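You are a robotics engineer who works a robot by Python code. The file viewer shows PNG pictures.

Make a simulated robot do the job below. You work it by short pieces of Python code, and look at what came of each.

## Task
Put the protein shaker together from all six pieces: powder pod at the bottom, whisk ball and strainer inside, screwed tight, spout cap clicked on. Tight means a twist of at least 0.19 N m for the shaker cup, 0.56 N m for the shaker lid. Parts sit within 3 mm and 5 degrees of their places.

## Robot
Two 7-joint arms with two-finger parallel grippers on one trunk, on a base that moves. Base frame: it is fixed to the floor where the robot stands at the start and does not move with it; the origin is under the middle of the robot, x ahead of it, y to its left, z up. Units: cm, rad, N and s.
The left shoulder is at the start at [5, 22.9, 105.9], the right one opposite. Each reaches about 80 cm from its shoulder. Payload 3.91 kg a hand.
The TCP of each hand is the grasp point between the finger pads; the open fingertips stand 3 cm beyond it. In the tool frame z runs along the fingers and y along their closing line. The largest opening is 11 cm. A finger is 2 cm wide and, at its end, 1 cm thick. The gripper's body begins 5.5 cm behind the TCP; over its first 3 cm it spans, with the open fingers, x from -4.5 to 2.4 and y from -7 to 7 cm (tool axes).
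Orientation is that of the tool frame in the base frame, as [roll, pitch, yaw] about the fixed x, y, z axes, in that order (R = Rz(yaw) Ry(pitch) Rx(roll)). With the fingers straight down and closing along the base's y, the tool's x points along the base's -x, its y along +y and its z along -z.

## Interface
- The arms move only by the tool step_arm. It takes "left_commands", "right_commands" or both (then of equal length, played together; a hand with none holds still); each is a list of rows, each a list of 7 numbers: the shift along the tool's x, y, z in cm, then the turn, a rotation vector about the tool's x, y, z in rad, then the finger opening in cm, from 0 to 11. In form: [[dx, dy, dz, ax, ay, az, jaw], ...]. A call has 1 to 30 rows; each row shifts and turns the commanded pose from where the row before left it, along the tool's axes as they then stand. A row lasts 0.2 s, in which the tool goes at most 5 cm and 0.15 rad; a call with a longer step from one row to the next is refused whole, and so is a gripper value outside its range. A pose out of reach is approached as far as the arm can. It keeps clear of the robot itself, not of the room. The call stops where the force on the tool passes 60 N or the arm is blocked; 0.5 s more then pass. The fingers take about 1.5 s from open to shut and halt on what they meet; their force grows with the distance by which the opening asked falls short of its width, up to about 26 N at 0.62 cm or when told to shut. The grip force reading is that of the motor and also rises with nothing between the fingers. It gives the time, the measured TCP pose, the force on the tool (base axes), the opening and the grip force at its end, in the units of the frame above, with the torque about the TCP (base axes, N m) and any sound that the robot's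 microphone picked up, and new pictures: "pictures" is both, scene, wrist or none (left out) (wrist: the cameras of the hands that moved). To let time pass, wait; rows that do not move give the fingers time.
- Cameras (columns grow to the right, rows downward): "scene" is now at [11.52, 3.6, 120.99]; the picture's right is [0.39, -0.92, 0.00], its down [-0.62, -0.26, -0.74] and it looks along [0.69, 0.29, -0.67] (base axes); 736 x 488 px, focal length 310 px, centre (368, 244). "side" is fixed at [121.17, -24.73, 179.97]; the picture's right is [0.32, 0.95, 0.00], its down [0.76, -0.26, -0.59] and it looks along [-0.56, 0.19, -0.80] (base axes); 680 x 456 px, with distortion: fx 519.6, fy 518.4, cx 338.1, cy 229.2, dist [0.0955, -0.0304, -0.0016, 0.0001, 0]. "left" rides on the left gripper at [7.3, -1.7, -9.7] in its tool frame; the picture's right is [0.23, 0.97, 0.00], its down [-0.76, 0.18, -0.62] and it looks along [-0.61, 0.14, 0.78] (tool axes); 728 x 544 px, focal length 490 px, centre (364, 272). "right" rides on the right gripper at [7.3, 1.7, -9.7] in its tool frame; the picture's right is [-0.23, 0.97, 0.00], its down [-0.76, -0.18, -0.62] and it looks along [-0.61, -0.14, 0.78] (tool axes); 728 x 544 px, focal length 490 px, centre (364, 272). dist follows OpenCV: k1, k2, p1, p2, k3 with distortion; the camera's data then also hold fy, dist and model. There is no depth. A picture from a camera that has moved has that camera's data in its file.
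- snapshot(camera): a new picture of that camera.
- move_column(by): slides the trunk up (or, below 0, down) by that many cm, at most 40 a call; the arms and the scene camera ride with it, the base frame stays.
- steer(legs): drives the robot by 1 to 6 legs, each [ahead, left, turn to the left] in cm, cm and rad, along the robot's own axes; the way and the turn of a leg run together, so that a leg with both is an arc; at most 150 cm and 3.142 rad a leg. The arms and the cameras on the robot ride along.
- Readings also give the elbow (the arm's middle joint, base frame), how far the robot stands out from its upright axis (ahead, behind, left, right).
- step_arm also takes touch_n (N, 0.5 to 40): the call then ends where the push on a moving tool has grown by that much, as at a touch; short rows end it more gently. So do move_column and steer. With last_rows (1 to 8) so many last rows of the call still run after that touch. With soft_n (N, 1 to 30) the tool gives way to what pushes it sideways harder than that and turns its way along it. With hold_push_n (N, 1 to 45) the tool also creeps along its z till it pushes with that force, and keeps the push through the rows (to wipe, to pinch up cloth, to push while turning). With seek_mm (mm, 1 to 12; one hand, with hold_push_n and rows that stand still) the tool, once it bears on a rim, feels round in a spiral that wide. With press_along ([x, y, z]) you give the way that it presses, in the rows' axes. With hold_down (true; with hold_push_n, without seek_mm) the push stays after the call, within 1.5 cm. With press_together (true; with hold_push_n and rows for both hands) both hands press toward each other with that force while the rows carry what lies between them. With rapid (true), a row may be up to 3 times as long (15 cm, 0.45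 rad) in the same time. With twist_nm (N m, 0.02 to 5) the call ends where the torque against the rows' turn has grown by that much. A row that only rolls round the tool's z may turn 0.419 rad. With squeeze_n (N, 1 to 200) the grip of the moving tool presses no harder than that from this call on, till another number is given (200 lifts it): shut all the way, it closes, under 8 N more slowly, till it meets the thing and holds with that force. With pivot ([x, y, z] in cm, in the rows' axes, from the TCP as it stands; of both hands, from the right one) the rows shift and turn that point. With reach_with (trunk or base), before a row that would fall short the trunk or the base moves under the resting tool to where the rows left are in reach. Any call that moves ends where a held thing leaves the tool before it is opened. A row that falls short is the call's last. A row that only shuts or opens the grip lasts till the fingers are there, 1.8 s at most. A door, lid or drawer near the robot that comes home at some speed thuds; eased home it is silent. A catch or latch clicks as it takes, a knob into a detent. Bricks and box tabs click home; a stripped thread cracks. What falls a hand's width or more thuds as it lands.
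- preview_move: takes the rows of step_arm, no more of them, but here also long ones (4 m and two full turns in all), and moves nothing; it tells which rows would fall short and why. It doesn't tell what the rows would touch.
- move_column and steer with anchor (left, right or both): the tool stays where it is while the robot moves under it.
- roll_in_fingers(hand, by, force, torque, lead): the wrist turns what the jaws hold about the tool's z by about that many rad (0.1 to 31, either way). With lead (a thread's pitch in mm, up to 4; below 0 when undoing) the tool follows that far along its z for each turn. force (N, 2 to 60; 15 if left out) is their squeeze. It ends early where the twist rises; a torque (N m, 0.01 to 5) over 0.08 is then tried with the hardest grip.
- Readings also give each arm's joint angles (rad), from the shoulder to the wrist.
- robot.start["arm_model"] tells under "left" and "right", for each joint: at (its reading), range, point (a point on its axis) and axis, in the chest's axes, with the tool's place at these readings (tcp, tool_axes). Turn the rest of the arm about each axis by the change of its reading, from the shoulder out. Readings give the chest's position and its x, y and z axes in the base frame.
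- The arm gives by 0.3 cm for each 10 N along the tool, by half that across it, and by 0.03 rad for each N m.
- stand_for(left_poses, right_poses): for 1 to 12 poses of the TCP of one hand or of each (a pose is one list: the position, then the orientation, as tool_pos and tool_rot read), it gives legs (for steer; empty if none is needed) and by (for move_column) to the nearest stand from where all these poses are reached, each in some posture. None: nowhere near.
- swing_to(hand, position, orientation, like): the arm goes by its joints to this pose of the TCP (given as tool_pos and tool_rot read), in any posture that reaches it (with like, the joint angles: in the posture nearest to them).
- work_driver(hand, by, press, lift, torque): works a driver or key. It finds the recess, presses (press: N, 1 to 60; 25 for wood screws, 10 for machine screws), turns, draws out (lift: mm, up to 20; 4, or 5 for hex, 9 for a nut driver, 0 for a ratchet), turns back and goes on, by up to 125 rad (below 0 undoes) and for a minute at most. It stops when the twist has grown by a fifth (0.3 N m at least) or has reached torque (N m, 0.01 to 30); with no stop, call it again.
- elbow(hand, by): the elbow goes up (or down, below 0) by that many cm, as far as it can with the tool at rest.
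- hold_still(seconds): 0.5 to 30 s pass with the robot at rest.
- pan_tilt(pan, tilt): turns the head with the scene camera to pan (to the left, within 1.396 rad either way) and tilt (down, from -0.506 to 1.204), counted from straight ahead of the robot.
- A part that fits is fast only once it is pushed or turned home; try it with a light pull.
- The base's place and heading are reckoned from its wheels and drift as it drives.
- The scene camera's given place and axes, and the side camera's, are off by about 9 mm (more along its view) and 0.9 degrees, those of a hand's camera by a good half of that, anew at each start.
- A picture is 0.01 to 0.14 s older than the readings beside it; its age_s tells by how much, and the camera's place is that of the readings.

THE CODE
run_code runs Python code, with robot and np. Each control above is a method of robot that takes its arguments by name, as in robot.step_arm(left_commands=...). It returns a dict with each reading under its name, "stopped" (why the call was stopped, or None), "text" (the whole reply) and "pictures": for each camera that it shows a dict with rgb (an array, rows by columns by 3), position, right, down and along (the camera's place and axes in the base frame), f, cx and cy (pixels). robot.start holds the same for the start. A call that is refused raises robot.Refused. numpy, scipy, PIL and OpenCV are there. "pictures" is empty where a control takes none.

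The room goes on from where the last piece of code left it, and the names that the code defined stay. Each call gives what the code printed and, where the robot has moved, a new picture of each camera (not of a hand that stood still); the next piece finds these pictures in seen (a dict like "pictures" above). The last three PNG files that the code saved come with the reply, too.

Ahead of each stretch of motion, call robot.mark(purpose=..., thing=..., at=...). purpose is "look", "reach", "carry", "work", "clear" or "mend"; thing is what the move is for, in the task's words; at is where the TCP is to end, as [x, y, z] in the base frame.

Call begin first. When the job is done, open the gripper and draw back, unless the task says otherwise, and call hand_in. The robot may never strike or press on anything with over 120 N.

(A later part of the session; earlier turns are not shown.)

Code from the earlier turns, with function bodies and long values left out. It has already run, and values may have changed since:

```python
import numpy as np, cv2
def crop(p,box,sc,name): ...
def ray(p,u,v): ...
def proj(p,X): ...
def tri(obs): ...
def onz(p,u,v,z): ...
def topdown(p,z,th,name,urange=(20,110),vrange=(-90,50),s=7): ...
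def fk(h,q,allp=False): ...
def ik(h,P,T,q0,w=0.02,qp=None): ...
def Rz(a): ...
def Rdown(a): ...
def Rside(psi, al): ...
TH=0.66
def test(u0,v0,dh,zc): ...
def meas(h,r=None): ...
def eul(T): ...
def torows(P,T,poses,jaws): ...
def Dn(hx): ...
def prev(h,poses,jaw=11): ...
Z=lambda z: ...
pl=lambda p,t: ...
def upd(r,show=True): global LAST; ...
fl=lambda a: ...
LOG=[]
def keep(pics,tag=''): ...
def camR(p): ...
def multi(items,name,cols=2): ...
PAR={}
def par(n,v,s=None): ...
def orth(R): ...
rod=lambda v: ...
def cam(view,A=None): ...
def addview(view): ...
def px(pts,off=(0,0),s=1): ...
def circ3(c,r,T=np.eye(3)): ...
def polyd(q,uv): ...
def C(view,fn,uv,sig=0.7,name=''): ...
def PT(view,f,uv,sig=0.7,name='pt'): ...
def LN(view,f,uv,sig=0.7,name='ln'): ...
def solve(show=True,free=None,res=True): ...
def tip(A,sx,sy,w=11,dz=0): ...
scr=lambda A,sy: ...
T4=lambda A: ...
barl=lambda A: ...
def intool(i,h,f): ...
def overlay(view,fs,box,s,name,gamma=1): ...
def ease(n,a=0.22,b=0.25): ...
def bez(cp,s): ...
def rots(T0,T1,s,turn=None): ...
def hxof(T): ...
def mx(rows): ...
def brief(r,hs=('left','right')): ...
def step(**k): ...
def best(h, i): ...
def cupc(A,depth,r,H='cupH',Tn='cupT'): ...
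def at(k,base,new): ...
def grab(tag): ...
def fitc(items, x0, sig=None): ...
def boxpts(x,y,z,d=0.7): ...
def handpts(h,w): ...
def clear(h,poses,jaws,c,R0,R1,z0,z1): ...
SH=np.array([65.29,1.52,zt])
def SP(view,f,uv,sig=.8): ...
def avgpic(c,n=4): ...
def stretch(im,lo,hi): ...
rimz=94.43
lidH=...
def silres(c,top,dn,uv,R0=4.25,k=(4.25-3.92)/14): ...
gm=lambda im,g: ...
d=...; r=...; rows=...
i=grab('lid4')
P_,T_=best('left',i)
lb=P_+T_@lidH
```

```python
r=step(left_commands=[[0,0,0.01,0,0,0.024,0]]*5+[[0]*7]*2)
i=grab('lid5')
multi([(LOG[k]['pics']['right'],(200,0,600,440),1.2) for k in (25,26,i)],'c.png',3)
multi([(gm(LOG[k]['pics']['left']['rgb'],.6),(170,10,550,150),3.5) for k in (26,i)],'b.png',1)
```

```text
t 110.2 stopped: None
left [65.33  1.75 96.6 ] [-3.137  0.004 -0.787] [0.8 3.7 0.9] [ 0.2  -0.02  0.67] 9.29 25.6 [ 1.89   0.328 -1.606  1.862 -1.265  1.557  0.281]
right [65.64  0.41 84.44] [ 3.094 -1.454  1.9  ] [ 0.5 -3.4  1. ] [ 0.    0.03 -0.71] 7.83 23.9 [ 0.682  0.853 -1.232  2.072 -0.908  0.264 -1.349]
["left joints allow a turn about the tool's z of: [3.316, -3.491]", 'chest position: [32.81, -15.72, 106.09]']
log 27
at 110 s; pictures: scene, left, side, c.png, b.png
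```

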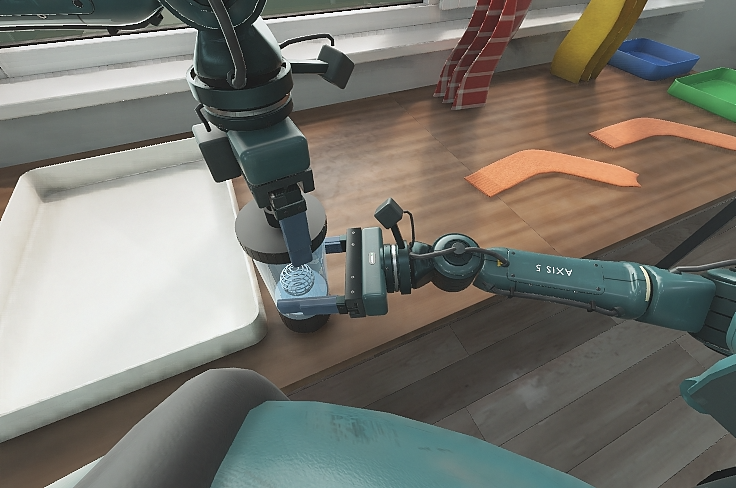

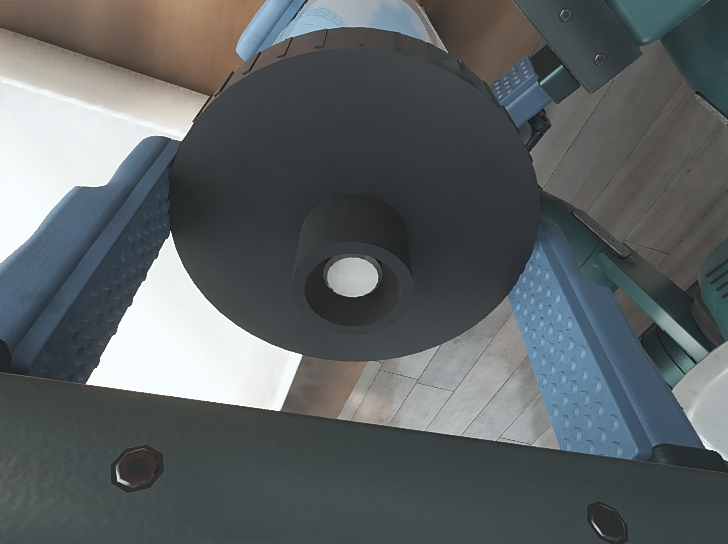

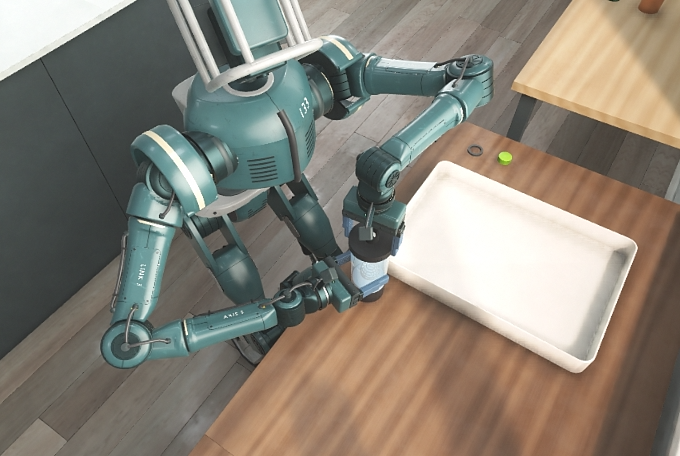

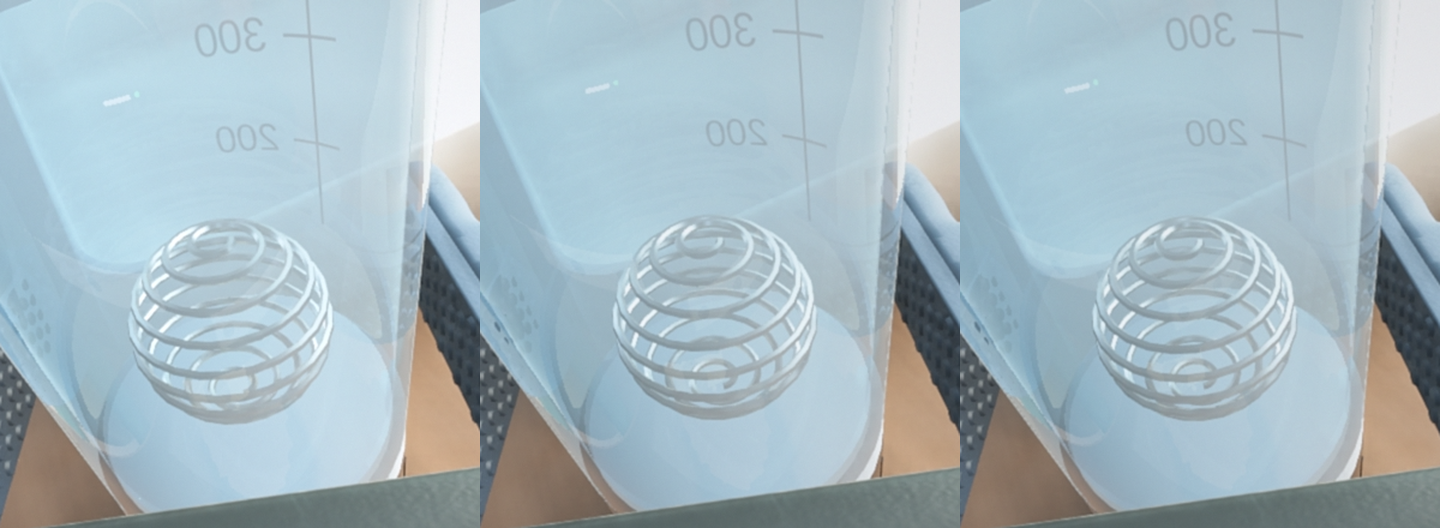

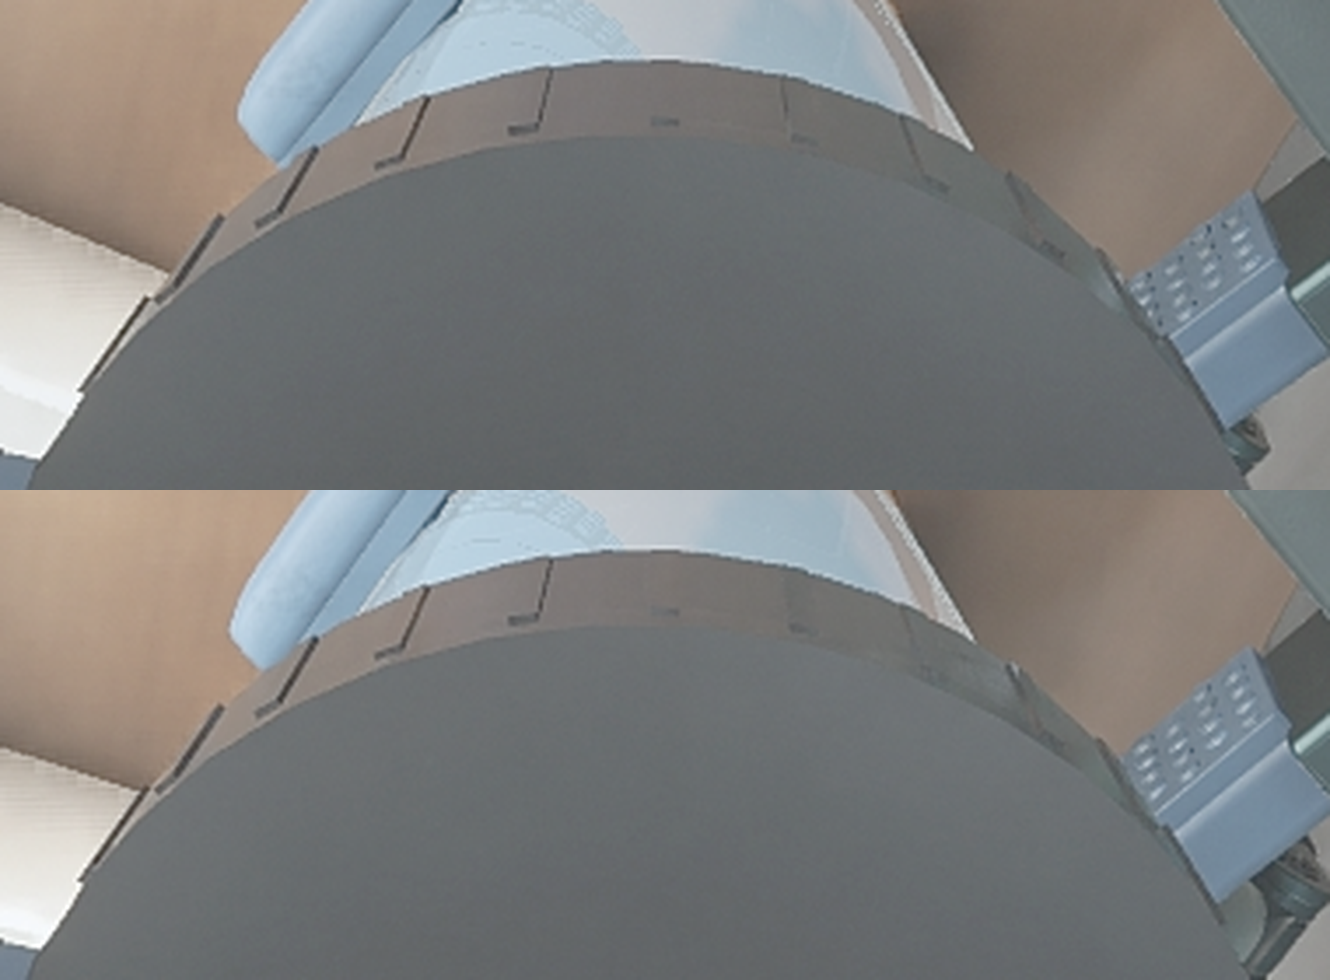

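```python
r=step(left_commands=[[0,0,0.02,0,0,0.018,0]]*2+[[0]*7]*2)
i=grab('lid6')
multi([(LOG[k]['pics']['right'],(200,0,600,440),1.6) for k in (27,i)],'c.png',2)
```

```text
t 111.3 stopped: None
left [65.39  1.63 96.36] [-3.137  0.004 -0.817] [-0.2  2.1  1.7] [0.09 0.01 0.85] 9.29 26.3 [ 1.887  0.328 -1.602  1.861 -1.267  1.559  0.25 ]
right [65.66  0.38 84.44] [ 3.097 -1.456  1.893] [ 0.7 -2.6  1.3] [ 0.05  0.02 -0.76] 7.83 24.3 [ 0.679  0.853 -1.23   2.073 -0.908  0.258 -1.351]
["left joints allow a turn about the tool's z of: [3.142, -3.665]", 'chest position: [32.81, -15.72, 106.09]']
log 28
at 111 s; pictures: scene, side, c.png
```

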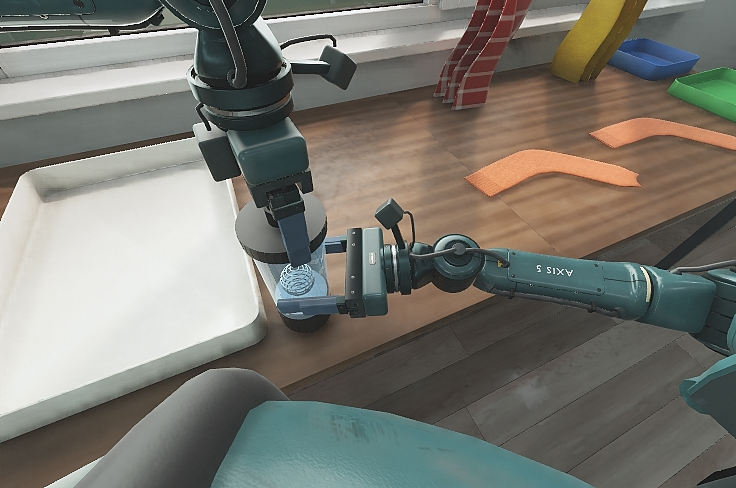

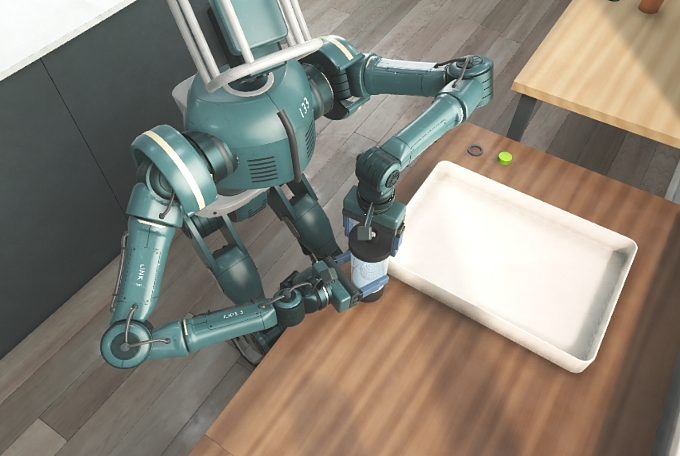

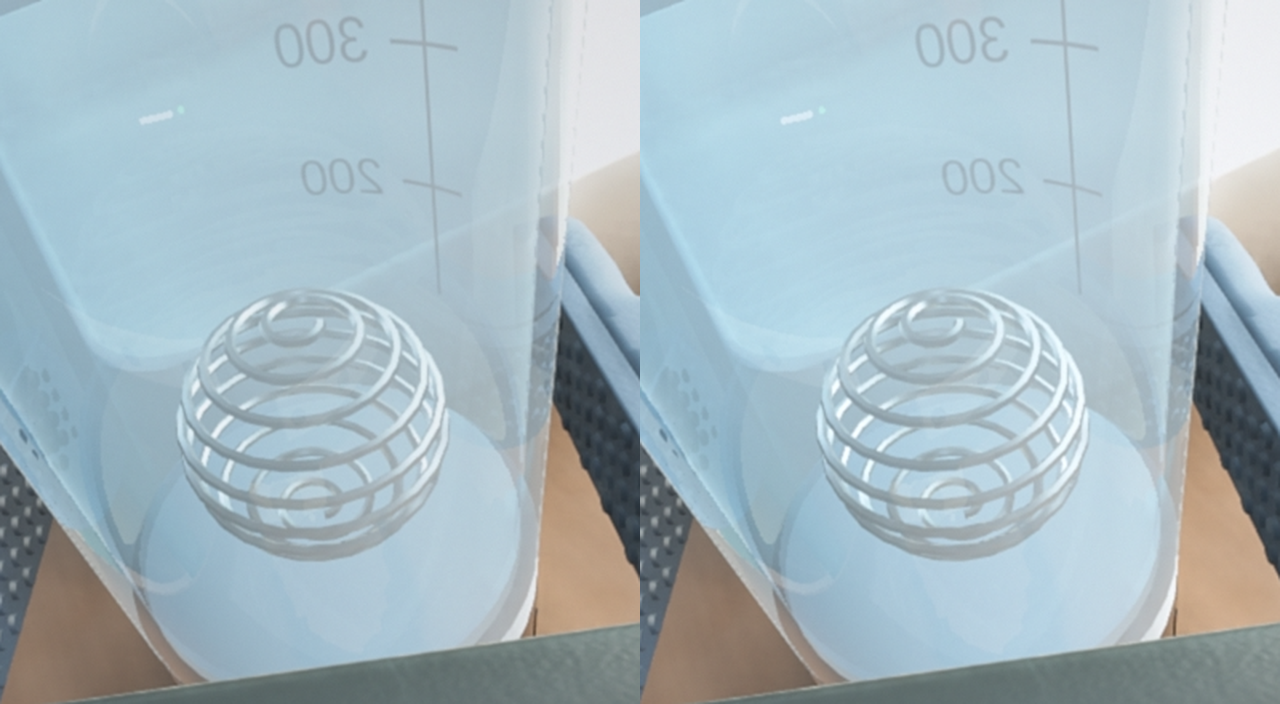

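```python
robot.mark(purpose='clear',thing='shaker lid',at=fl(meas('left')[0]+Z(6)))
r=step(left_commands=[[0]*6+[10.6]])
i=grab('lidfree');PL,TL=best('left',i);hx=hxof(TL);print(PL,eul(TL))
zt=PAR['zt'][0];pc=np.r_[PAR['cap'],zt+8.5]
n=24;s=ease(n,.3,.3)
pathL=bez([PL,PL+Z(10),PL+Z(10),PL+Z(9),PL+Z(8)+(pc-PL)*[.25,.25,0],pc+Z(12),pc],s)
sL=np.clip((s-.16)/.84,0,1);posesL=list(zip(pathL,rots(TL,Dn(hx),sL)));jl=list(10.6+(5.8-10.6)*sL)
c1=clear('left',posesL,jl,SH,4.72,4.72,zt+4.4,95.0);c2=clear('left',posesL,jl,SH,1.4,1.4,zt+4.4,97.0);print(c1,c2[0],[(Rz(-TH)@p)[1].round(0) for p in pathL[-9:]])
rl=torows(PL,TL,posesL,jl);print(mx(rl));t=robot.preview_move(left_commands=rl)['text'];print(t)
if t.startswith('every') and c1[0].min()>=0.4 and c2[0].min()>1.5:
    robot.mark(purpose='reach',thing='spout cap',at=fl(np.r_[PAR['cap'],zt+3.3]))
    r=step(left_commands=rl);print(pc)
    j=grab('overcap')
    overlay((j,'left'),['captop','capbot'],(270,30,450,210),6,'a.png')
overlay((i,'left'),[([*SH[:2],96.9],1.406),([*SH[:2],94.9],4.7)],(160,0,560,380),3,'b.png',0.7)
```

```text
t 111.9 stopped: None
left [65.37  1.5  96.34] [-3.138 -0.002 -0.845] [-0.1  0.5 -0.3] [ 0.01  0.02 -0.01] 10.64 0.0 [ 1.881  0.328 -1.599  1.862 -1.271  1.555  0.223]
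right [65.53  0.56 84.59] [ 3.125 -1.452  1.895] [-0.9 -0.3  1.3] [-0.11  0.07 -0.02] 7.83 24.2 [ 0.686  0.845 -1.223  2.059 -0.897  0.297 -1.354]
["left joints allow a turn about the tool's z of: [3.142, -3.665]", 'chest position: [32.81, -15.72, 106.09]']
log 29
[65.359  1.479 96.331] [-3.14  -0.001 -0.845]
[[ 0.5  0.5  1.1  3.1  5.6  6.9  6.8  7.8 10.3 13.5 17.2 18.8 21.2 23.9 27.  30.3 33.6 36.6 39.1 41.  42.3 42.9 43.  43. ]
 [18.4 19.3 20.8 22.8 25.5 26.7 26.3 25.6 24.8 23.9 22.9 21.8 20.6 19.4 18.1 16.6 14.9 13.1 11.3  9.6  8.   6.7  5.8  5.5]] [ 3.9  3.9  3.9  4.   5.3  6.1  6.9  9.3 12.7 16.  17.7 20.1 23.  26.1 29.5 33.  36.6 39.8 42.4 44.3 45.6 46.2 46.3 46.4] [np.float64(4.0), np.float64(8.0), np.float64(11.0), np.float64(14.0), np.float64(16.0), np.float64(17.0), np.float64(18.0), np.float64(18.0), np.float64(18.0)]
(24, np.float64(4.22), np.float64(0.0))
every row is in reach
t 117.2 stopped: None
left [38.4  52.1  83.79] [ 3.138  0.003 -0.848] [ 0.1 -0.2 -0.3] [ 0.   -0.04 -0.03] 5.71 0.0 [ 1.543  1.618 -1.649  1.538 -1.571  1.468 -1.388]
right [65.7   0.59 84.49] [ 3.117 -1.452  1.9  ] [ 0.2 -0.6  0.8] [-0.07  0.05  0.04] 7.83 24.2 [ 0.686  0.846 -1.223  2.059 -0.899  0.295 -1.354]
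["left joints allow a turn about the tool's z of: [1.571, -4.363]", 'chest position: [32.82, -15.72, 106.09]']
[38.32  52.128 83.664]
log 30
at 117 s; pictures: scene, left, side, a.png, b.png
```

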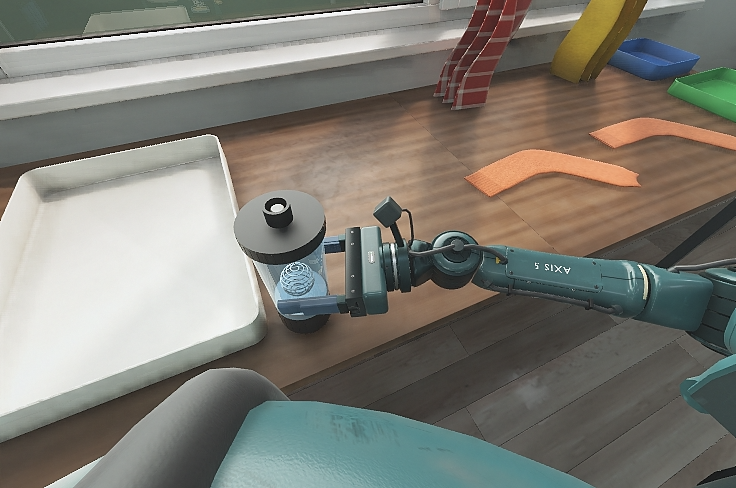

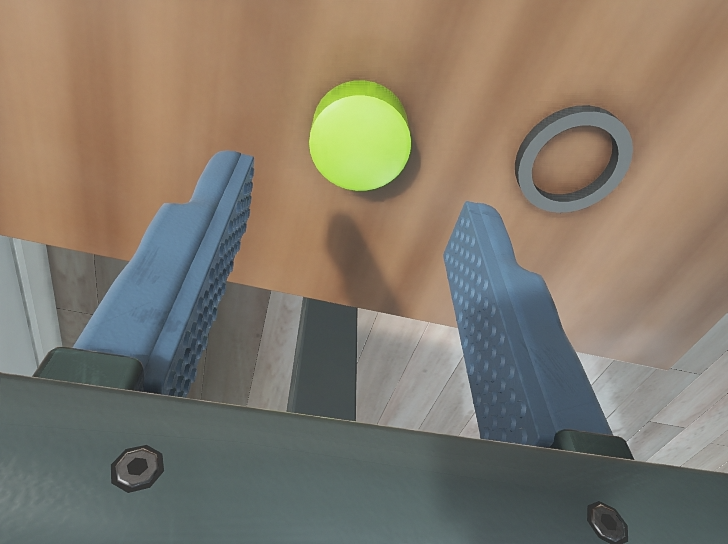

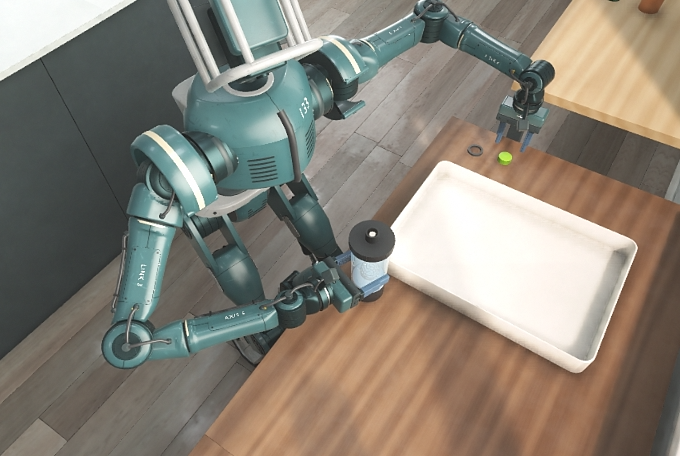

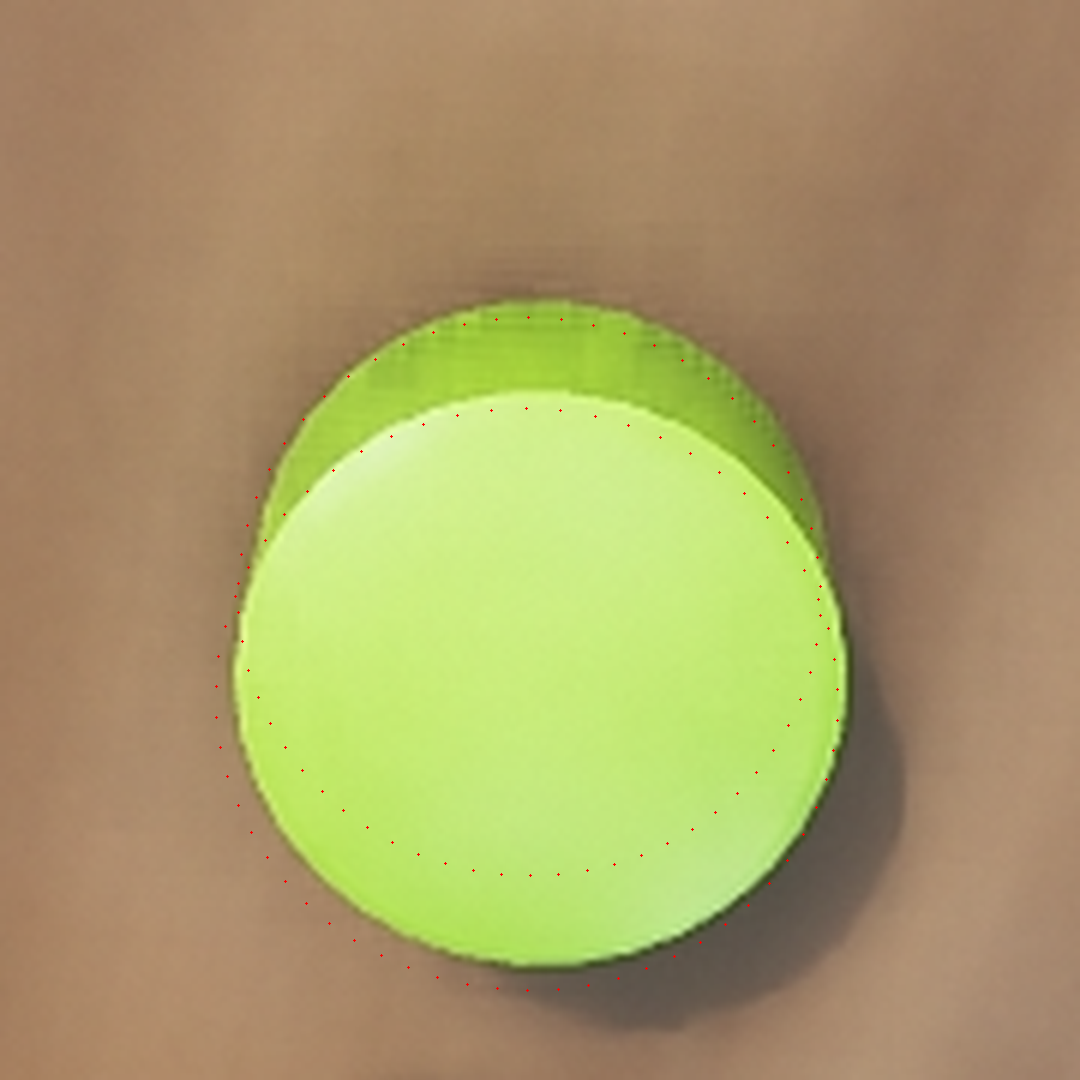

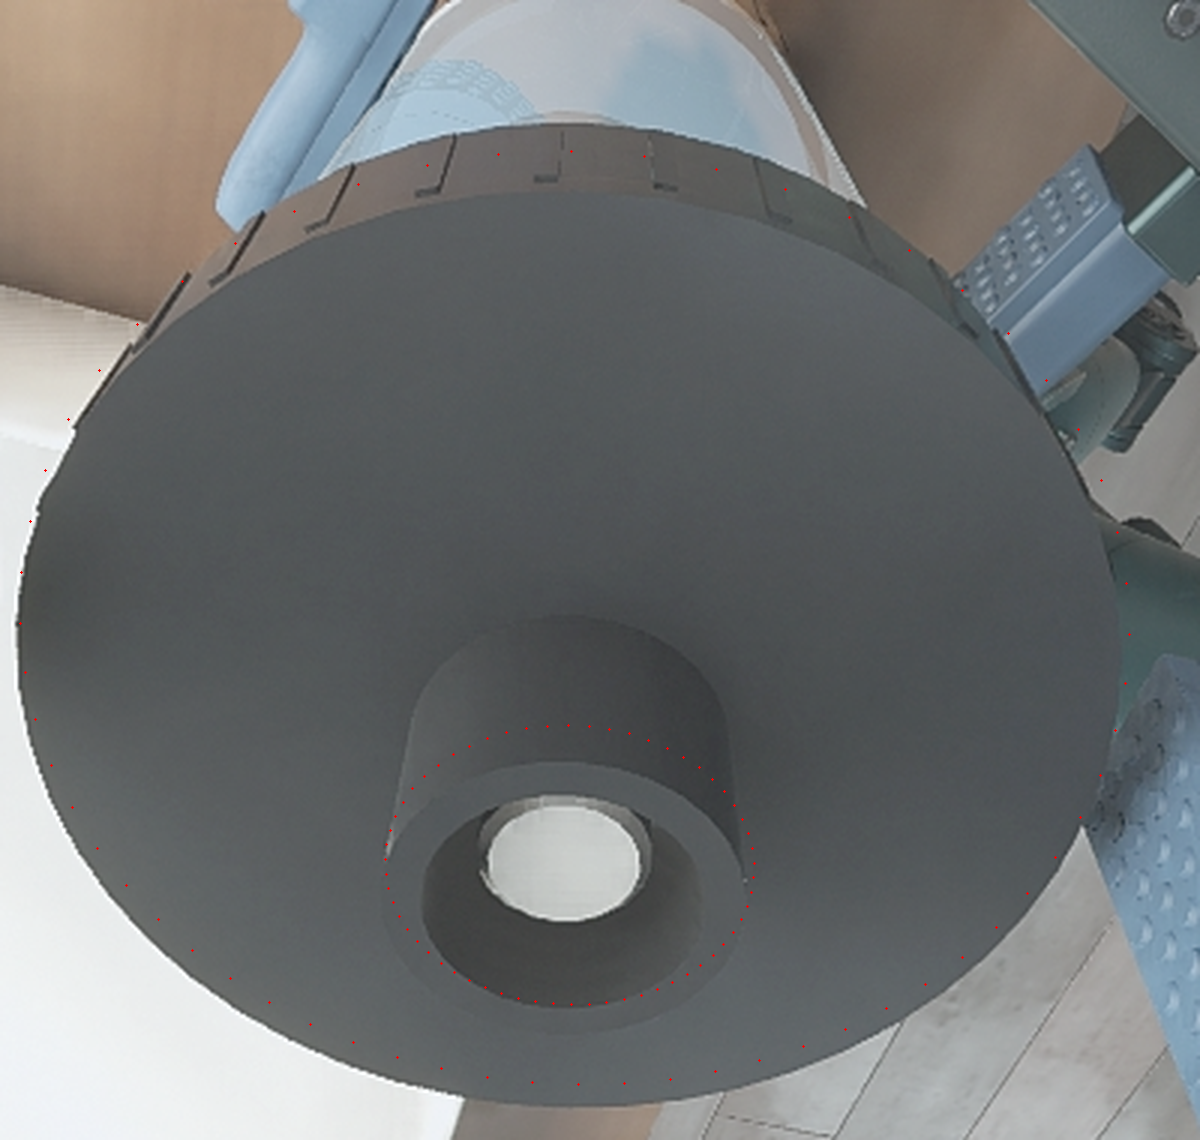

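```python
o=((160,0),3);v=(29,'left')
ul=px([(18,640),(135,352),(305,240),(430,205),(570,191),(770,222),(900,290),(1030,410),(1100,540),(1120,660),(1080,825),(960,975),(780,1072),(580,1107),(380,1072),(200,975),(70,825)],*o)
us=px([(386,870),(430,808),(565,761),(690,802),(745,890),(570,1031)],*o);ub=px([(360,163),(455,134),(570,123),(690,137),(800,175)],*o)
sp=fitc([(v,lambda x:(x-Z(2.0),4.70),ul),(v,lambda x:(x,1.406),us),(v,lambda x:(x-Z(3.72),4.70),ub)],[*SH[:2],96.9])
v=(30,'left');o=((270,30),6)
C(v,'captop',px([(234,675),(275,535),(390,425),(540,388),(690,425),(805,535),(849,680),(810,820),(695,928),(540,966),(390,925),(275,820)],*o));C(v,'capbot',px([(290,440),(400,338),(545,298),(690,342),(795,450)],*o))
solve(['zt','cap','capD'],res=False);print(PAR['n_30_left'])
zt=PAR['zt'][0];PL,TL=best('left',30);gcap=np.r_[PAR['cap'],zt+3.25];Tk=Dn(-0.847)
n=7;s=ease(n,.35,.55)
r=step(left_commands=torows(PL,TL,list(zip(bez([PL,gcap+Z(3.5),gcap],s),rots(TL,Tk,s))),list(np.linspace(5.7,5.0,n)))+[[0]*7]);print(gcap)
i=grab('gripcap')
overlay((i,'left'),['captop','capbot'],(260,110,460,300),6,'a.png')
```

```text
fit [65.196  1.733 96.98 ] rms 0.86 sd [0.01  0.009 0.02 ]
cost 215.8 n 686
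zt [75.155] +- [0.046]
cap [38.338 52.061] +- [0.044 0.052]
capD [1.789 1.492] +- [0.011 0.04 ]
[-0.03   0.055 -0.004 -0.001 -0.    -0.   ]
t 119.6 stopped: None
left [38.41 52.06 78.38] [-3.141 -0.005 -0.848] [-0.4  0.2 -0.1] [ 0.01 -0.01  0.02] 3.44 25.8 [ 1.443  1.588 -1.721  1.499 -1.541  1.292 -1.4  ]
right [65.69  0.6  84.49] [ 3.117 -1.452  1.9  ] [ 0.  -0.7 -0.2] [-0.05  0.04  0.01] 7.83 23.7 [ 0.684  0.846 -1.223  2.059 -0.899  0.295 -1.354]
["left joints allow a turn about the tool's z of: [1.571, -4.363]", 'chest position: [32.82, -15.72, 106.09]']
[38.338 52.061 78.405]
log 31
at 120 s; pictures: scene, left, side, a.png
```

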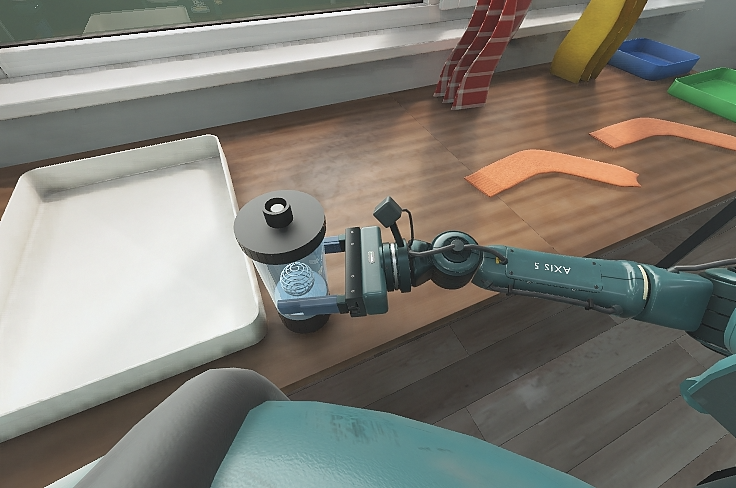

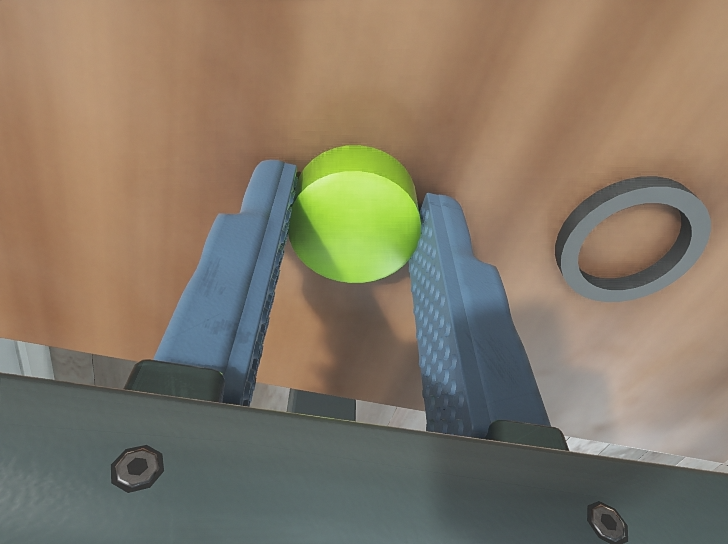

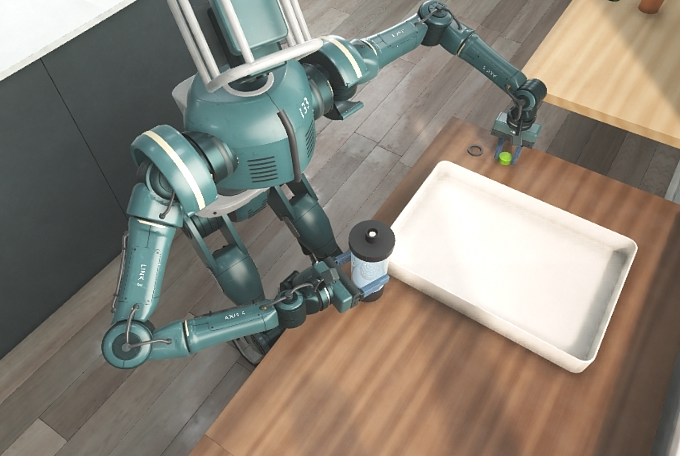

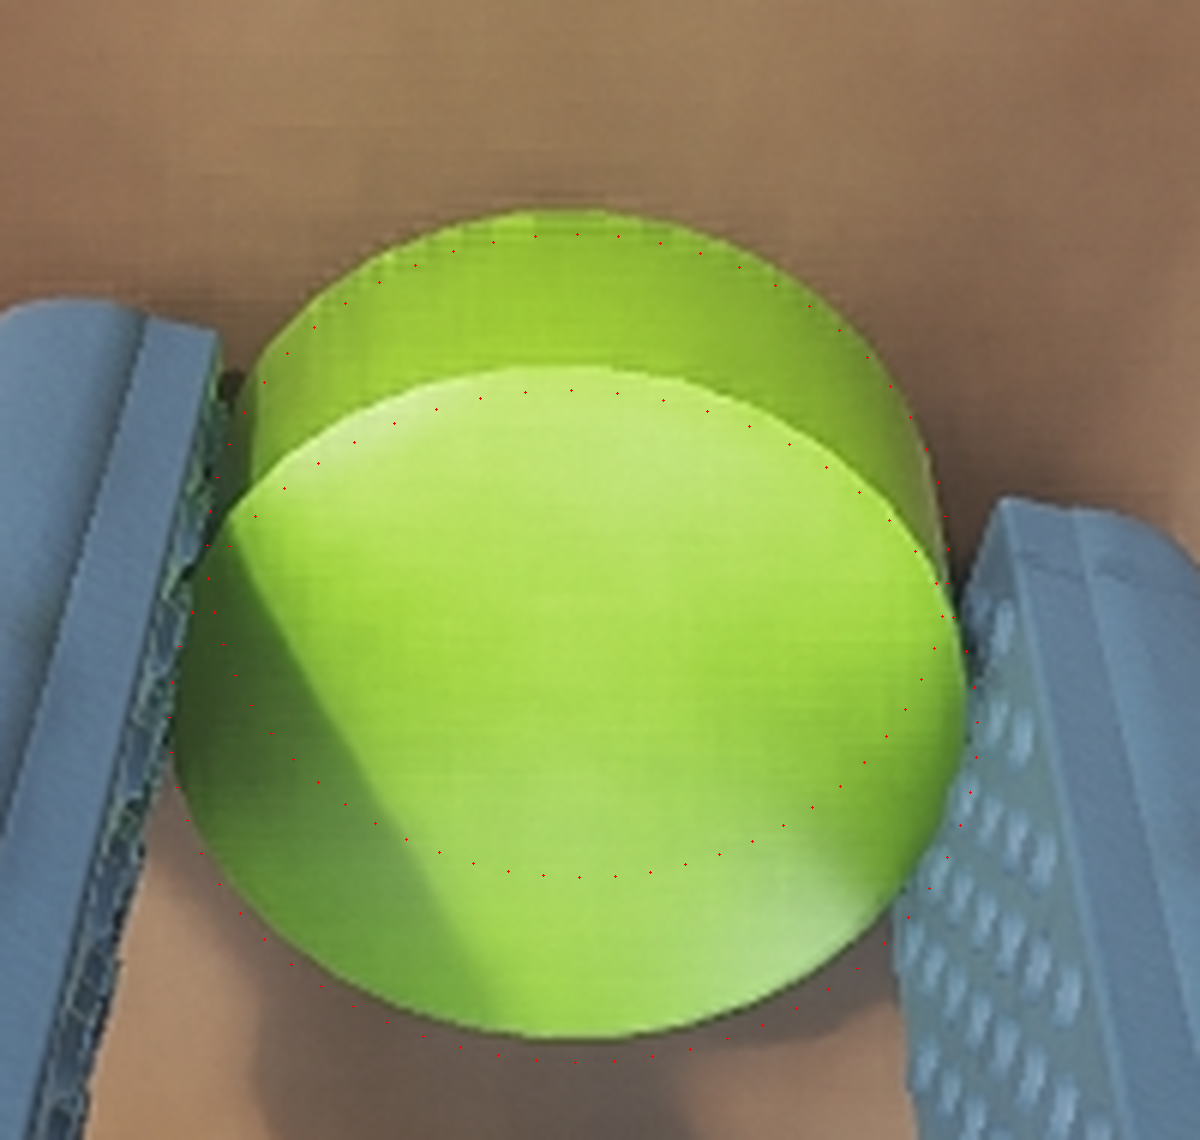

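```python
o=((260,110),6);v=('tool','left')
uc=px([(235,512),(320,432),(440,378),(570,364),(710,390),(840,465),(930,570),(967,700),(890,900),(760,1000),(575,1040),(400,1005),(260,920),(180,795)],*o);ub=px([(290,320),(410,240),(570,208),(730,240),(860,332)],*o)
capH=fitc([(v,lambda x:(x-Z(1.495),1.795),uc),(v,lambda x:(x,1.795),ub)],[0,0,best('left',31)[0][2]-zt],[1,1,.08])
PL,TL=best('left',31)
tg=sp+Z(2.0)-Tk@capH
n=23;s=ease(n,.28,.33)
path=bez([PL,PL+Z(14),PL+Z(23),tg+Z(4)+(PL-tg)*[.15,.15,0],tg+Z(2.5),tg],s)
print(np.array([(np.linalg.norm((p-SH)[:2]),(Rz(-TH)@p)[1],p[2]-3.3) for p in path]).T.round(1))
rl=torows(PL,TL,list(zip(path,rots(TL,Tk,s))),0);print(mx(rl))
t=robot.preview_move(left_commands=rl)['text'];print(t)
if t.startswith('every'):
    robot.mark(purpose='carry',thing='spout cap',at=fl(tg-Z(2.6)))
    r=step(left_commands=rl);print(tg)
    i=grab('caphover');P_,T_=best('left',i);cb=P_+T_@capH;print('cap bottom',cb,eul(T_))
    overlay((i,'left'),[(sp,1.406),(sp-Z(2),1.406),(sp-Z(2),4.7),(cb,1.795)],(200,0,520,300),4,'a.png',0.7)
    overlay((i,'scene'),[(sp,1.406),(sp-Z(2),4.7),(cb,1.795),([*SH[:2],zt],3.9)],(215,150,345,345),6,'b.png')
```

```text
fit [-0.037 -0.008  3.359] rms 0.48 sd [0.027 0.012 0.047]
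[[ 57.2  57.2  57.2  57.   56.3  54.5  51.5  47.8  43.8  39.7  35.5  31.2  26.8  22.5  18.1  13.8  10.    6.8   4.2   2.2   0.8   0.2   0.2]
 [ 17.5  17.5  17.5  17.3  16.6  14.9  11.9   8.3   4.4   0.3  -3.9  -8.1 -12.4 -16.7 -21.  -25.2 -29.  -32.1 -34.7 -36.7 -38.  -38.6 -38.6]
 [ 75.4  76.5  78.2  80.6  83.6  86.9  90.   92.5  94.3  95.9  97.1  98.1  99.   99.7 100.2 100.6 100.8 100.8 100.7 100.4  99.9  99.3  99. ]]
(23, np.float64(4.41), np.float64(0.0))
every row is in reach
t 124.5 stopped: None
left [ 65.2    1.71 102.36] [-3.14  -0.003 -0.847] [ 0.  -0.2  0.7] [ 0.01 -0.02  0.  ] 3.44 25.8 [ 1.93   0.326 -1.471  1.792 -1.192  1.696  0.202]
right [65.68  0.62 84.49] [ 3.115 -1.451  1.899] [-0.5  0.9 -0.4] [-0.04  0.05 -0.02] 7.83 23.7 [ 0.684  0.846 -1.223  2.059 -0.899  0.295 -1.354]
["left joints allow a turn about the tool's z of: [3.142, -3.665]", 'chest position: [32.82, -15.71, 106.05]']
[ 65.214   1.701 102.338]
log 32
cap bottom [65.221  1.752 98.986] [-3.14  -0.002 -0.848]
at 125 s; pictures: scene, left, side, a.png, b.png
```

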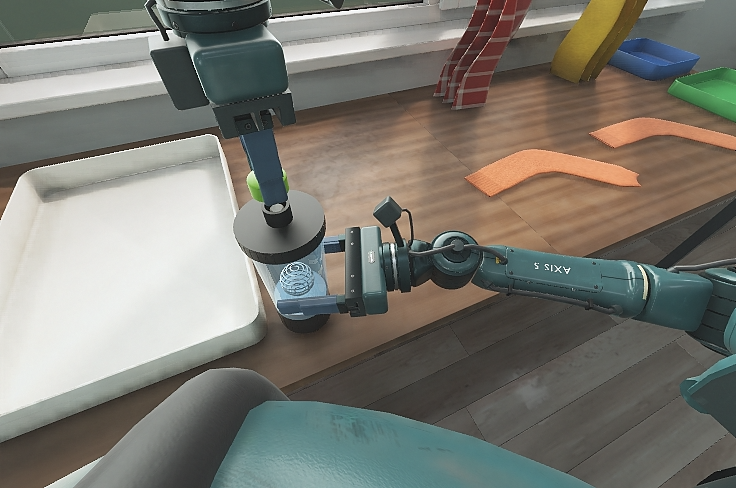

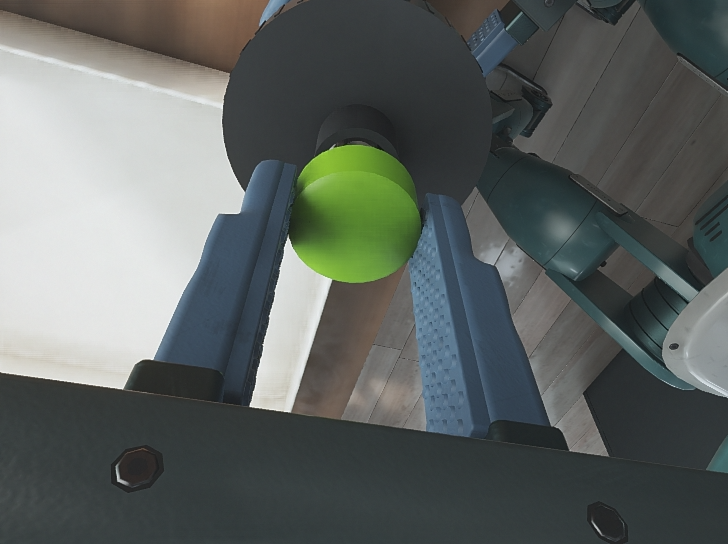

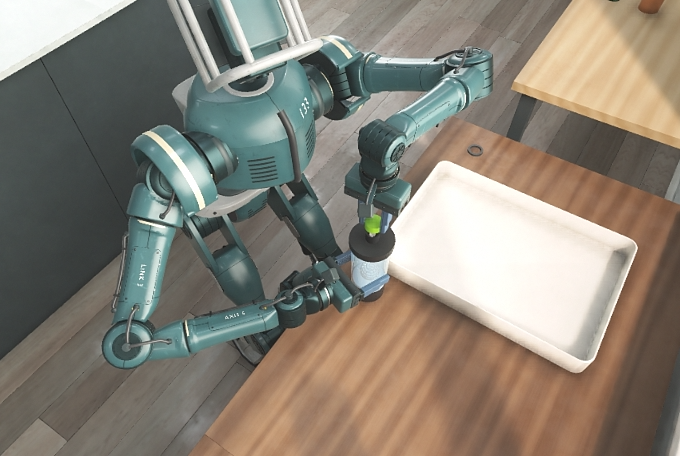

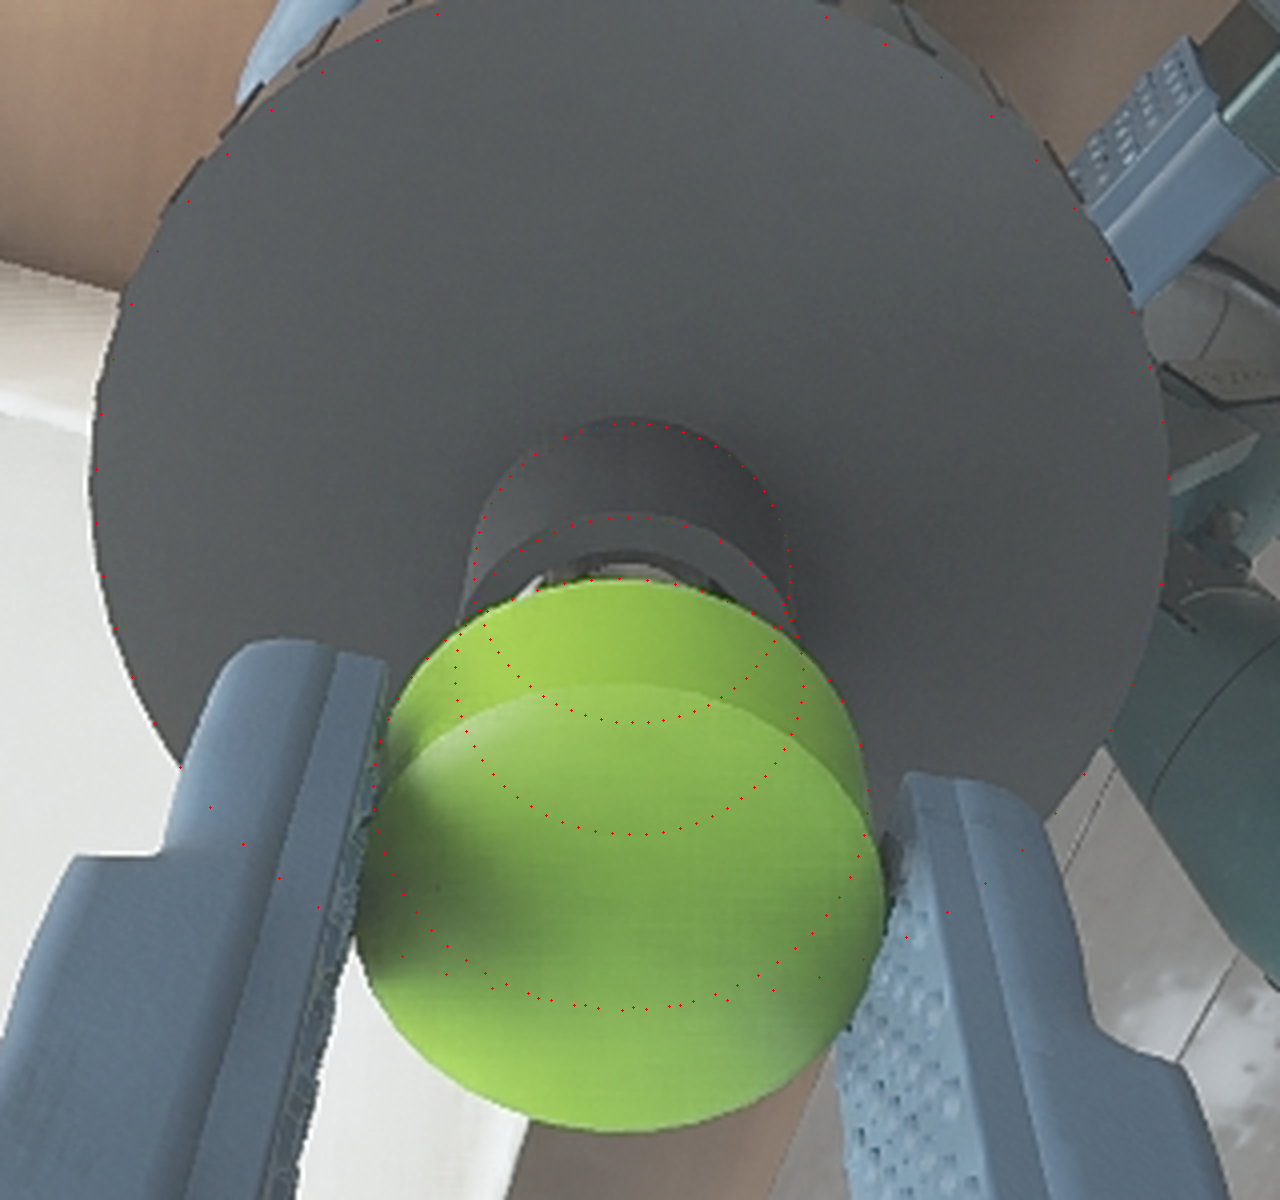

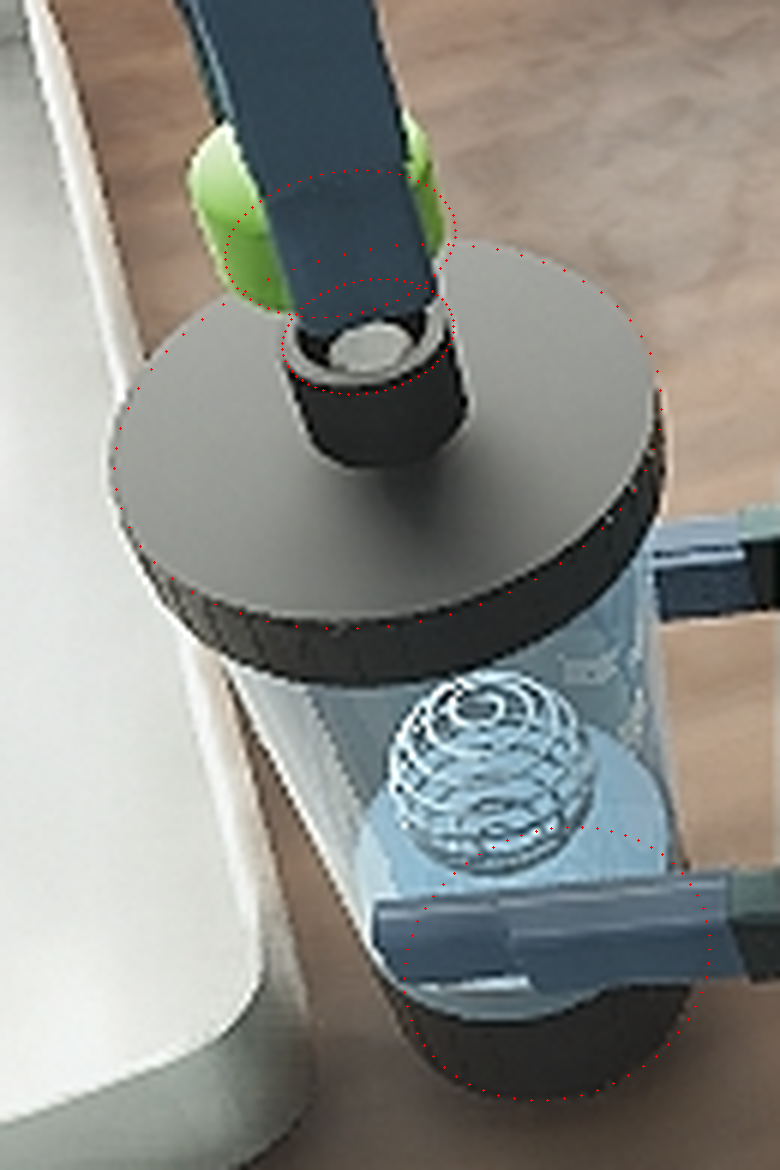

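```python
o=((200,0),4);v=('tool','left')
ul=px([(88,490),(105,350),(160,222),(300,75),(420,10),(850,18),(1000,115),(1090,220),(1150,350),(1170,490),(1150,635),(1090,765),(180,768),(115,635)],*o)
us=px([(480,585),(545,531),(630,511),(715,535),(775,590)],*o);u2=px([(500,480),(560,432),(635,416),(710,438),(765,490)],*o)
x=fitc([(v,lambda x:(x+Z(2.0),4.70),ul),(v,lambda x:(x,1.406),us),(v,lambda x:(x+Z(2),1.406),u2)],[0,0,P_[2]-sp[2]],[1,1,.08])
off=x-capH;print(off,T_.T@(sp-cb))
if np.abs(off[:2]).max()<0.2:
    rows=[[off[0]/2,off[1]/2,0.25,0,0,0,0],[off[0]/2,off[1]/2,0.45,0,0,0,0]]+[[0,0,d,0,0,0,0] for d in (.48,.4,.26)+(.16,)*11]
    r=step(left_commands=[fl(q) for q in rows],touch_n=4)
    i=grab('capset');P_,T_=best('left',i);cb=P_+T_@capH;print('cap bottom',cb,'spout',sp)
    overlay((i,'left'),[(sp-Z(2),1.406),(sp-Z(2),4.7),(cb,1.795)],(200,0,520,300),4,'a.png',0.7)
```

```text
fit [ 0.036 -0.003  5.284] rms 0.35 sd [0.013 0.01  0.038]
[0.073 0.006 1.925] [-0.007  0.035  2.007]
t 128.1 stopped: stopped in row 15 (left hand): the force on the tool changed by as much as was asked; the commanded pose now lies on the row's line, as far along as the tool got
left [65.3   1.76 99.33] [-3.14  -0.003 -0.849] [ 0.2 -0.4  0.7] [ 0.   -0.01 -0.02] 3.44 26.2 [ 1.88   0.333 -1.506  1.834 -1.246  1.649  0.218]
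right [65.68  0.62 84.49] [ 3.115 -1.453  1.899] [0.2 1.  0.7] [-0.02  0.03  0.  ] 7.83 24.5 [ 0.684  0.846 -1.223  2.059 -0.897  0.295 -1.356]
["left joints allow a turn about the tool's z of: [3.142, -3.665]", 'chest position: [32.82, -15.72, 106.05]', "stopped in row 15 (left hand): the force on the tool changed by as much as was asked; the commanded pose now lies on the row's line, as far along as the tool got"]
log 33
cap bottom [65.313  1.788 95.983] spout [65.196  1.733 96.98 ]
at 128 s; pictures: scene, left, side, a.png
```

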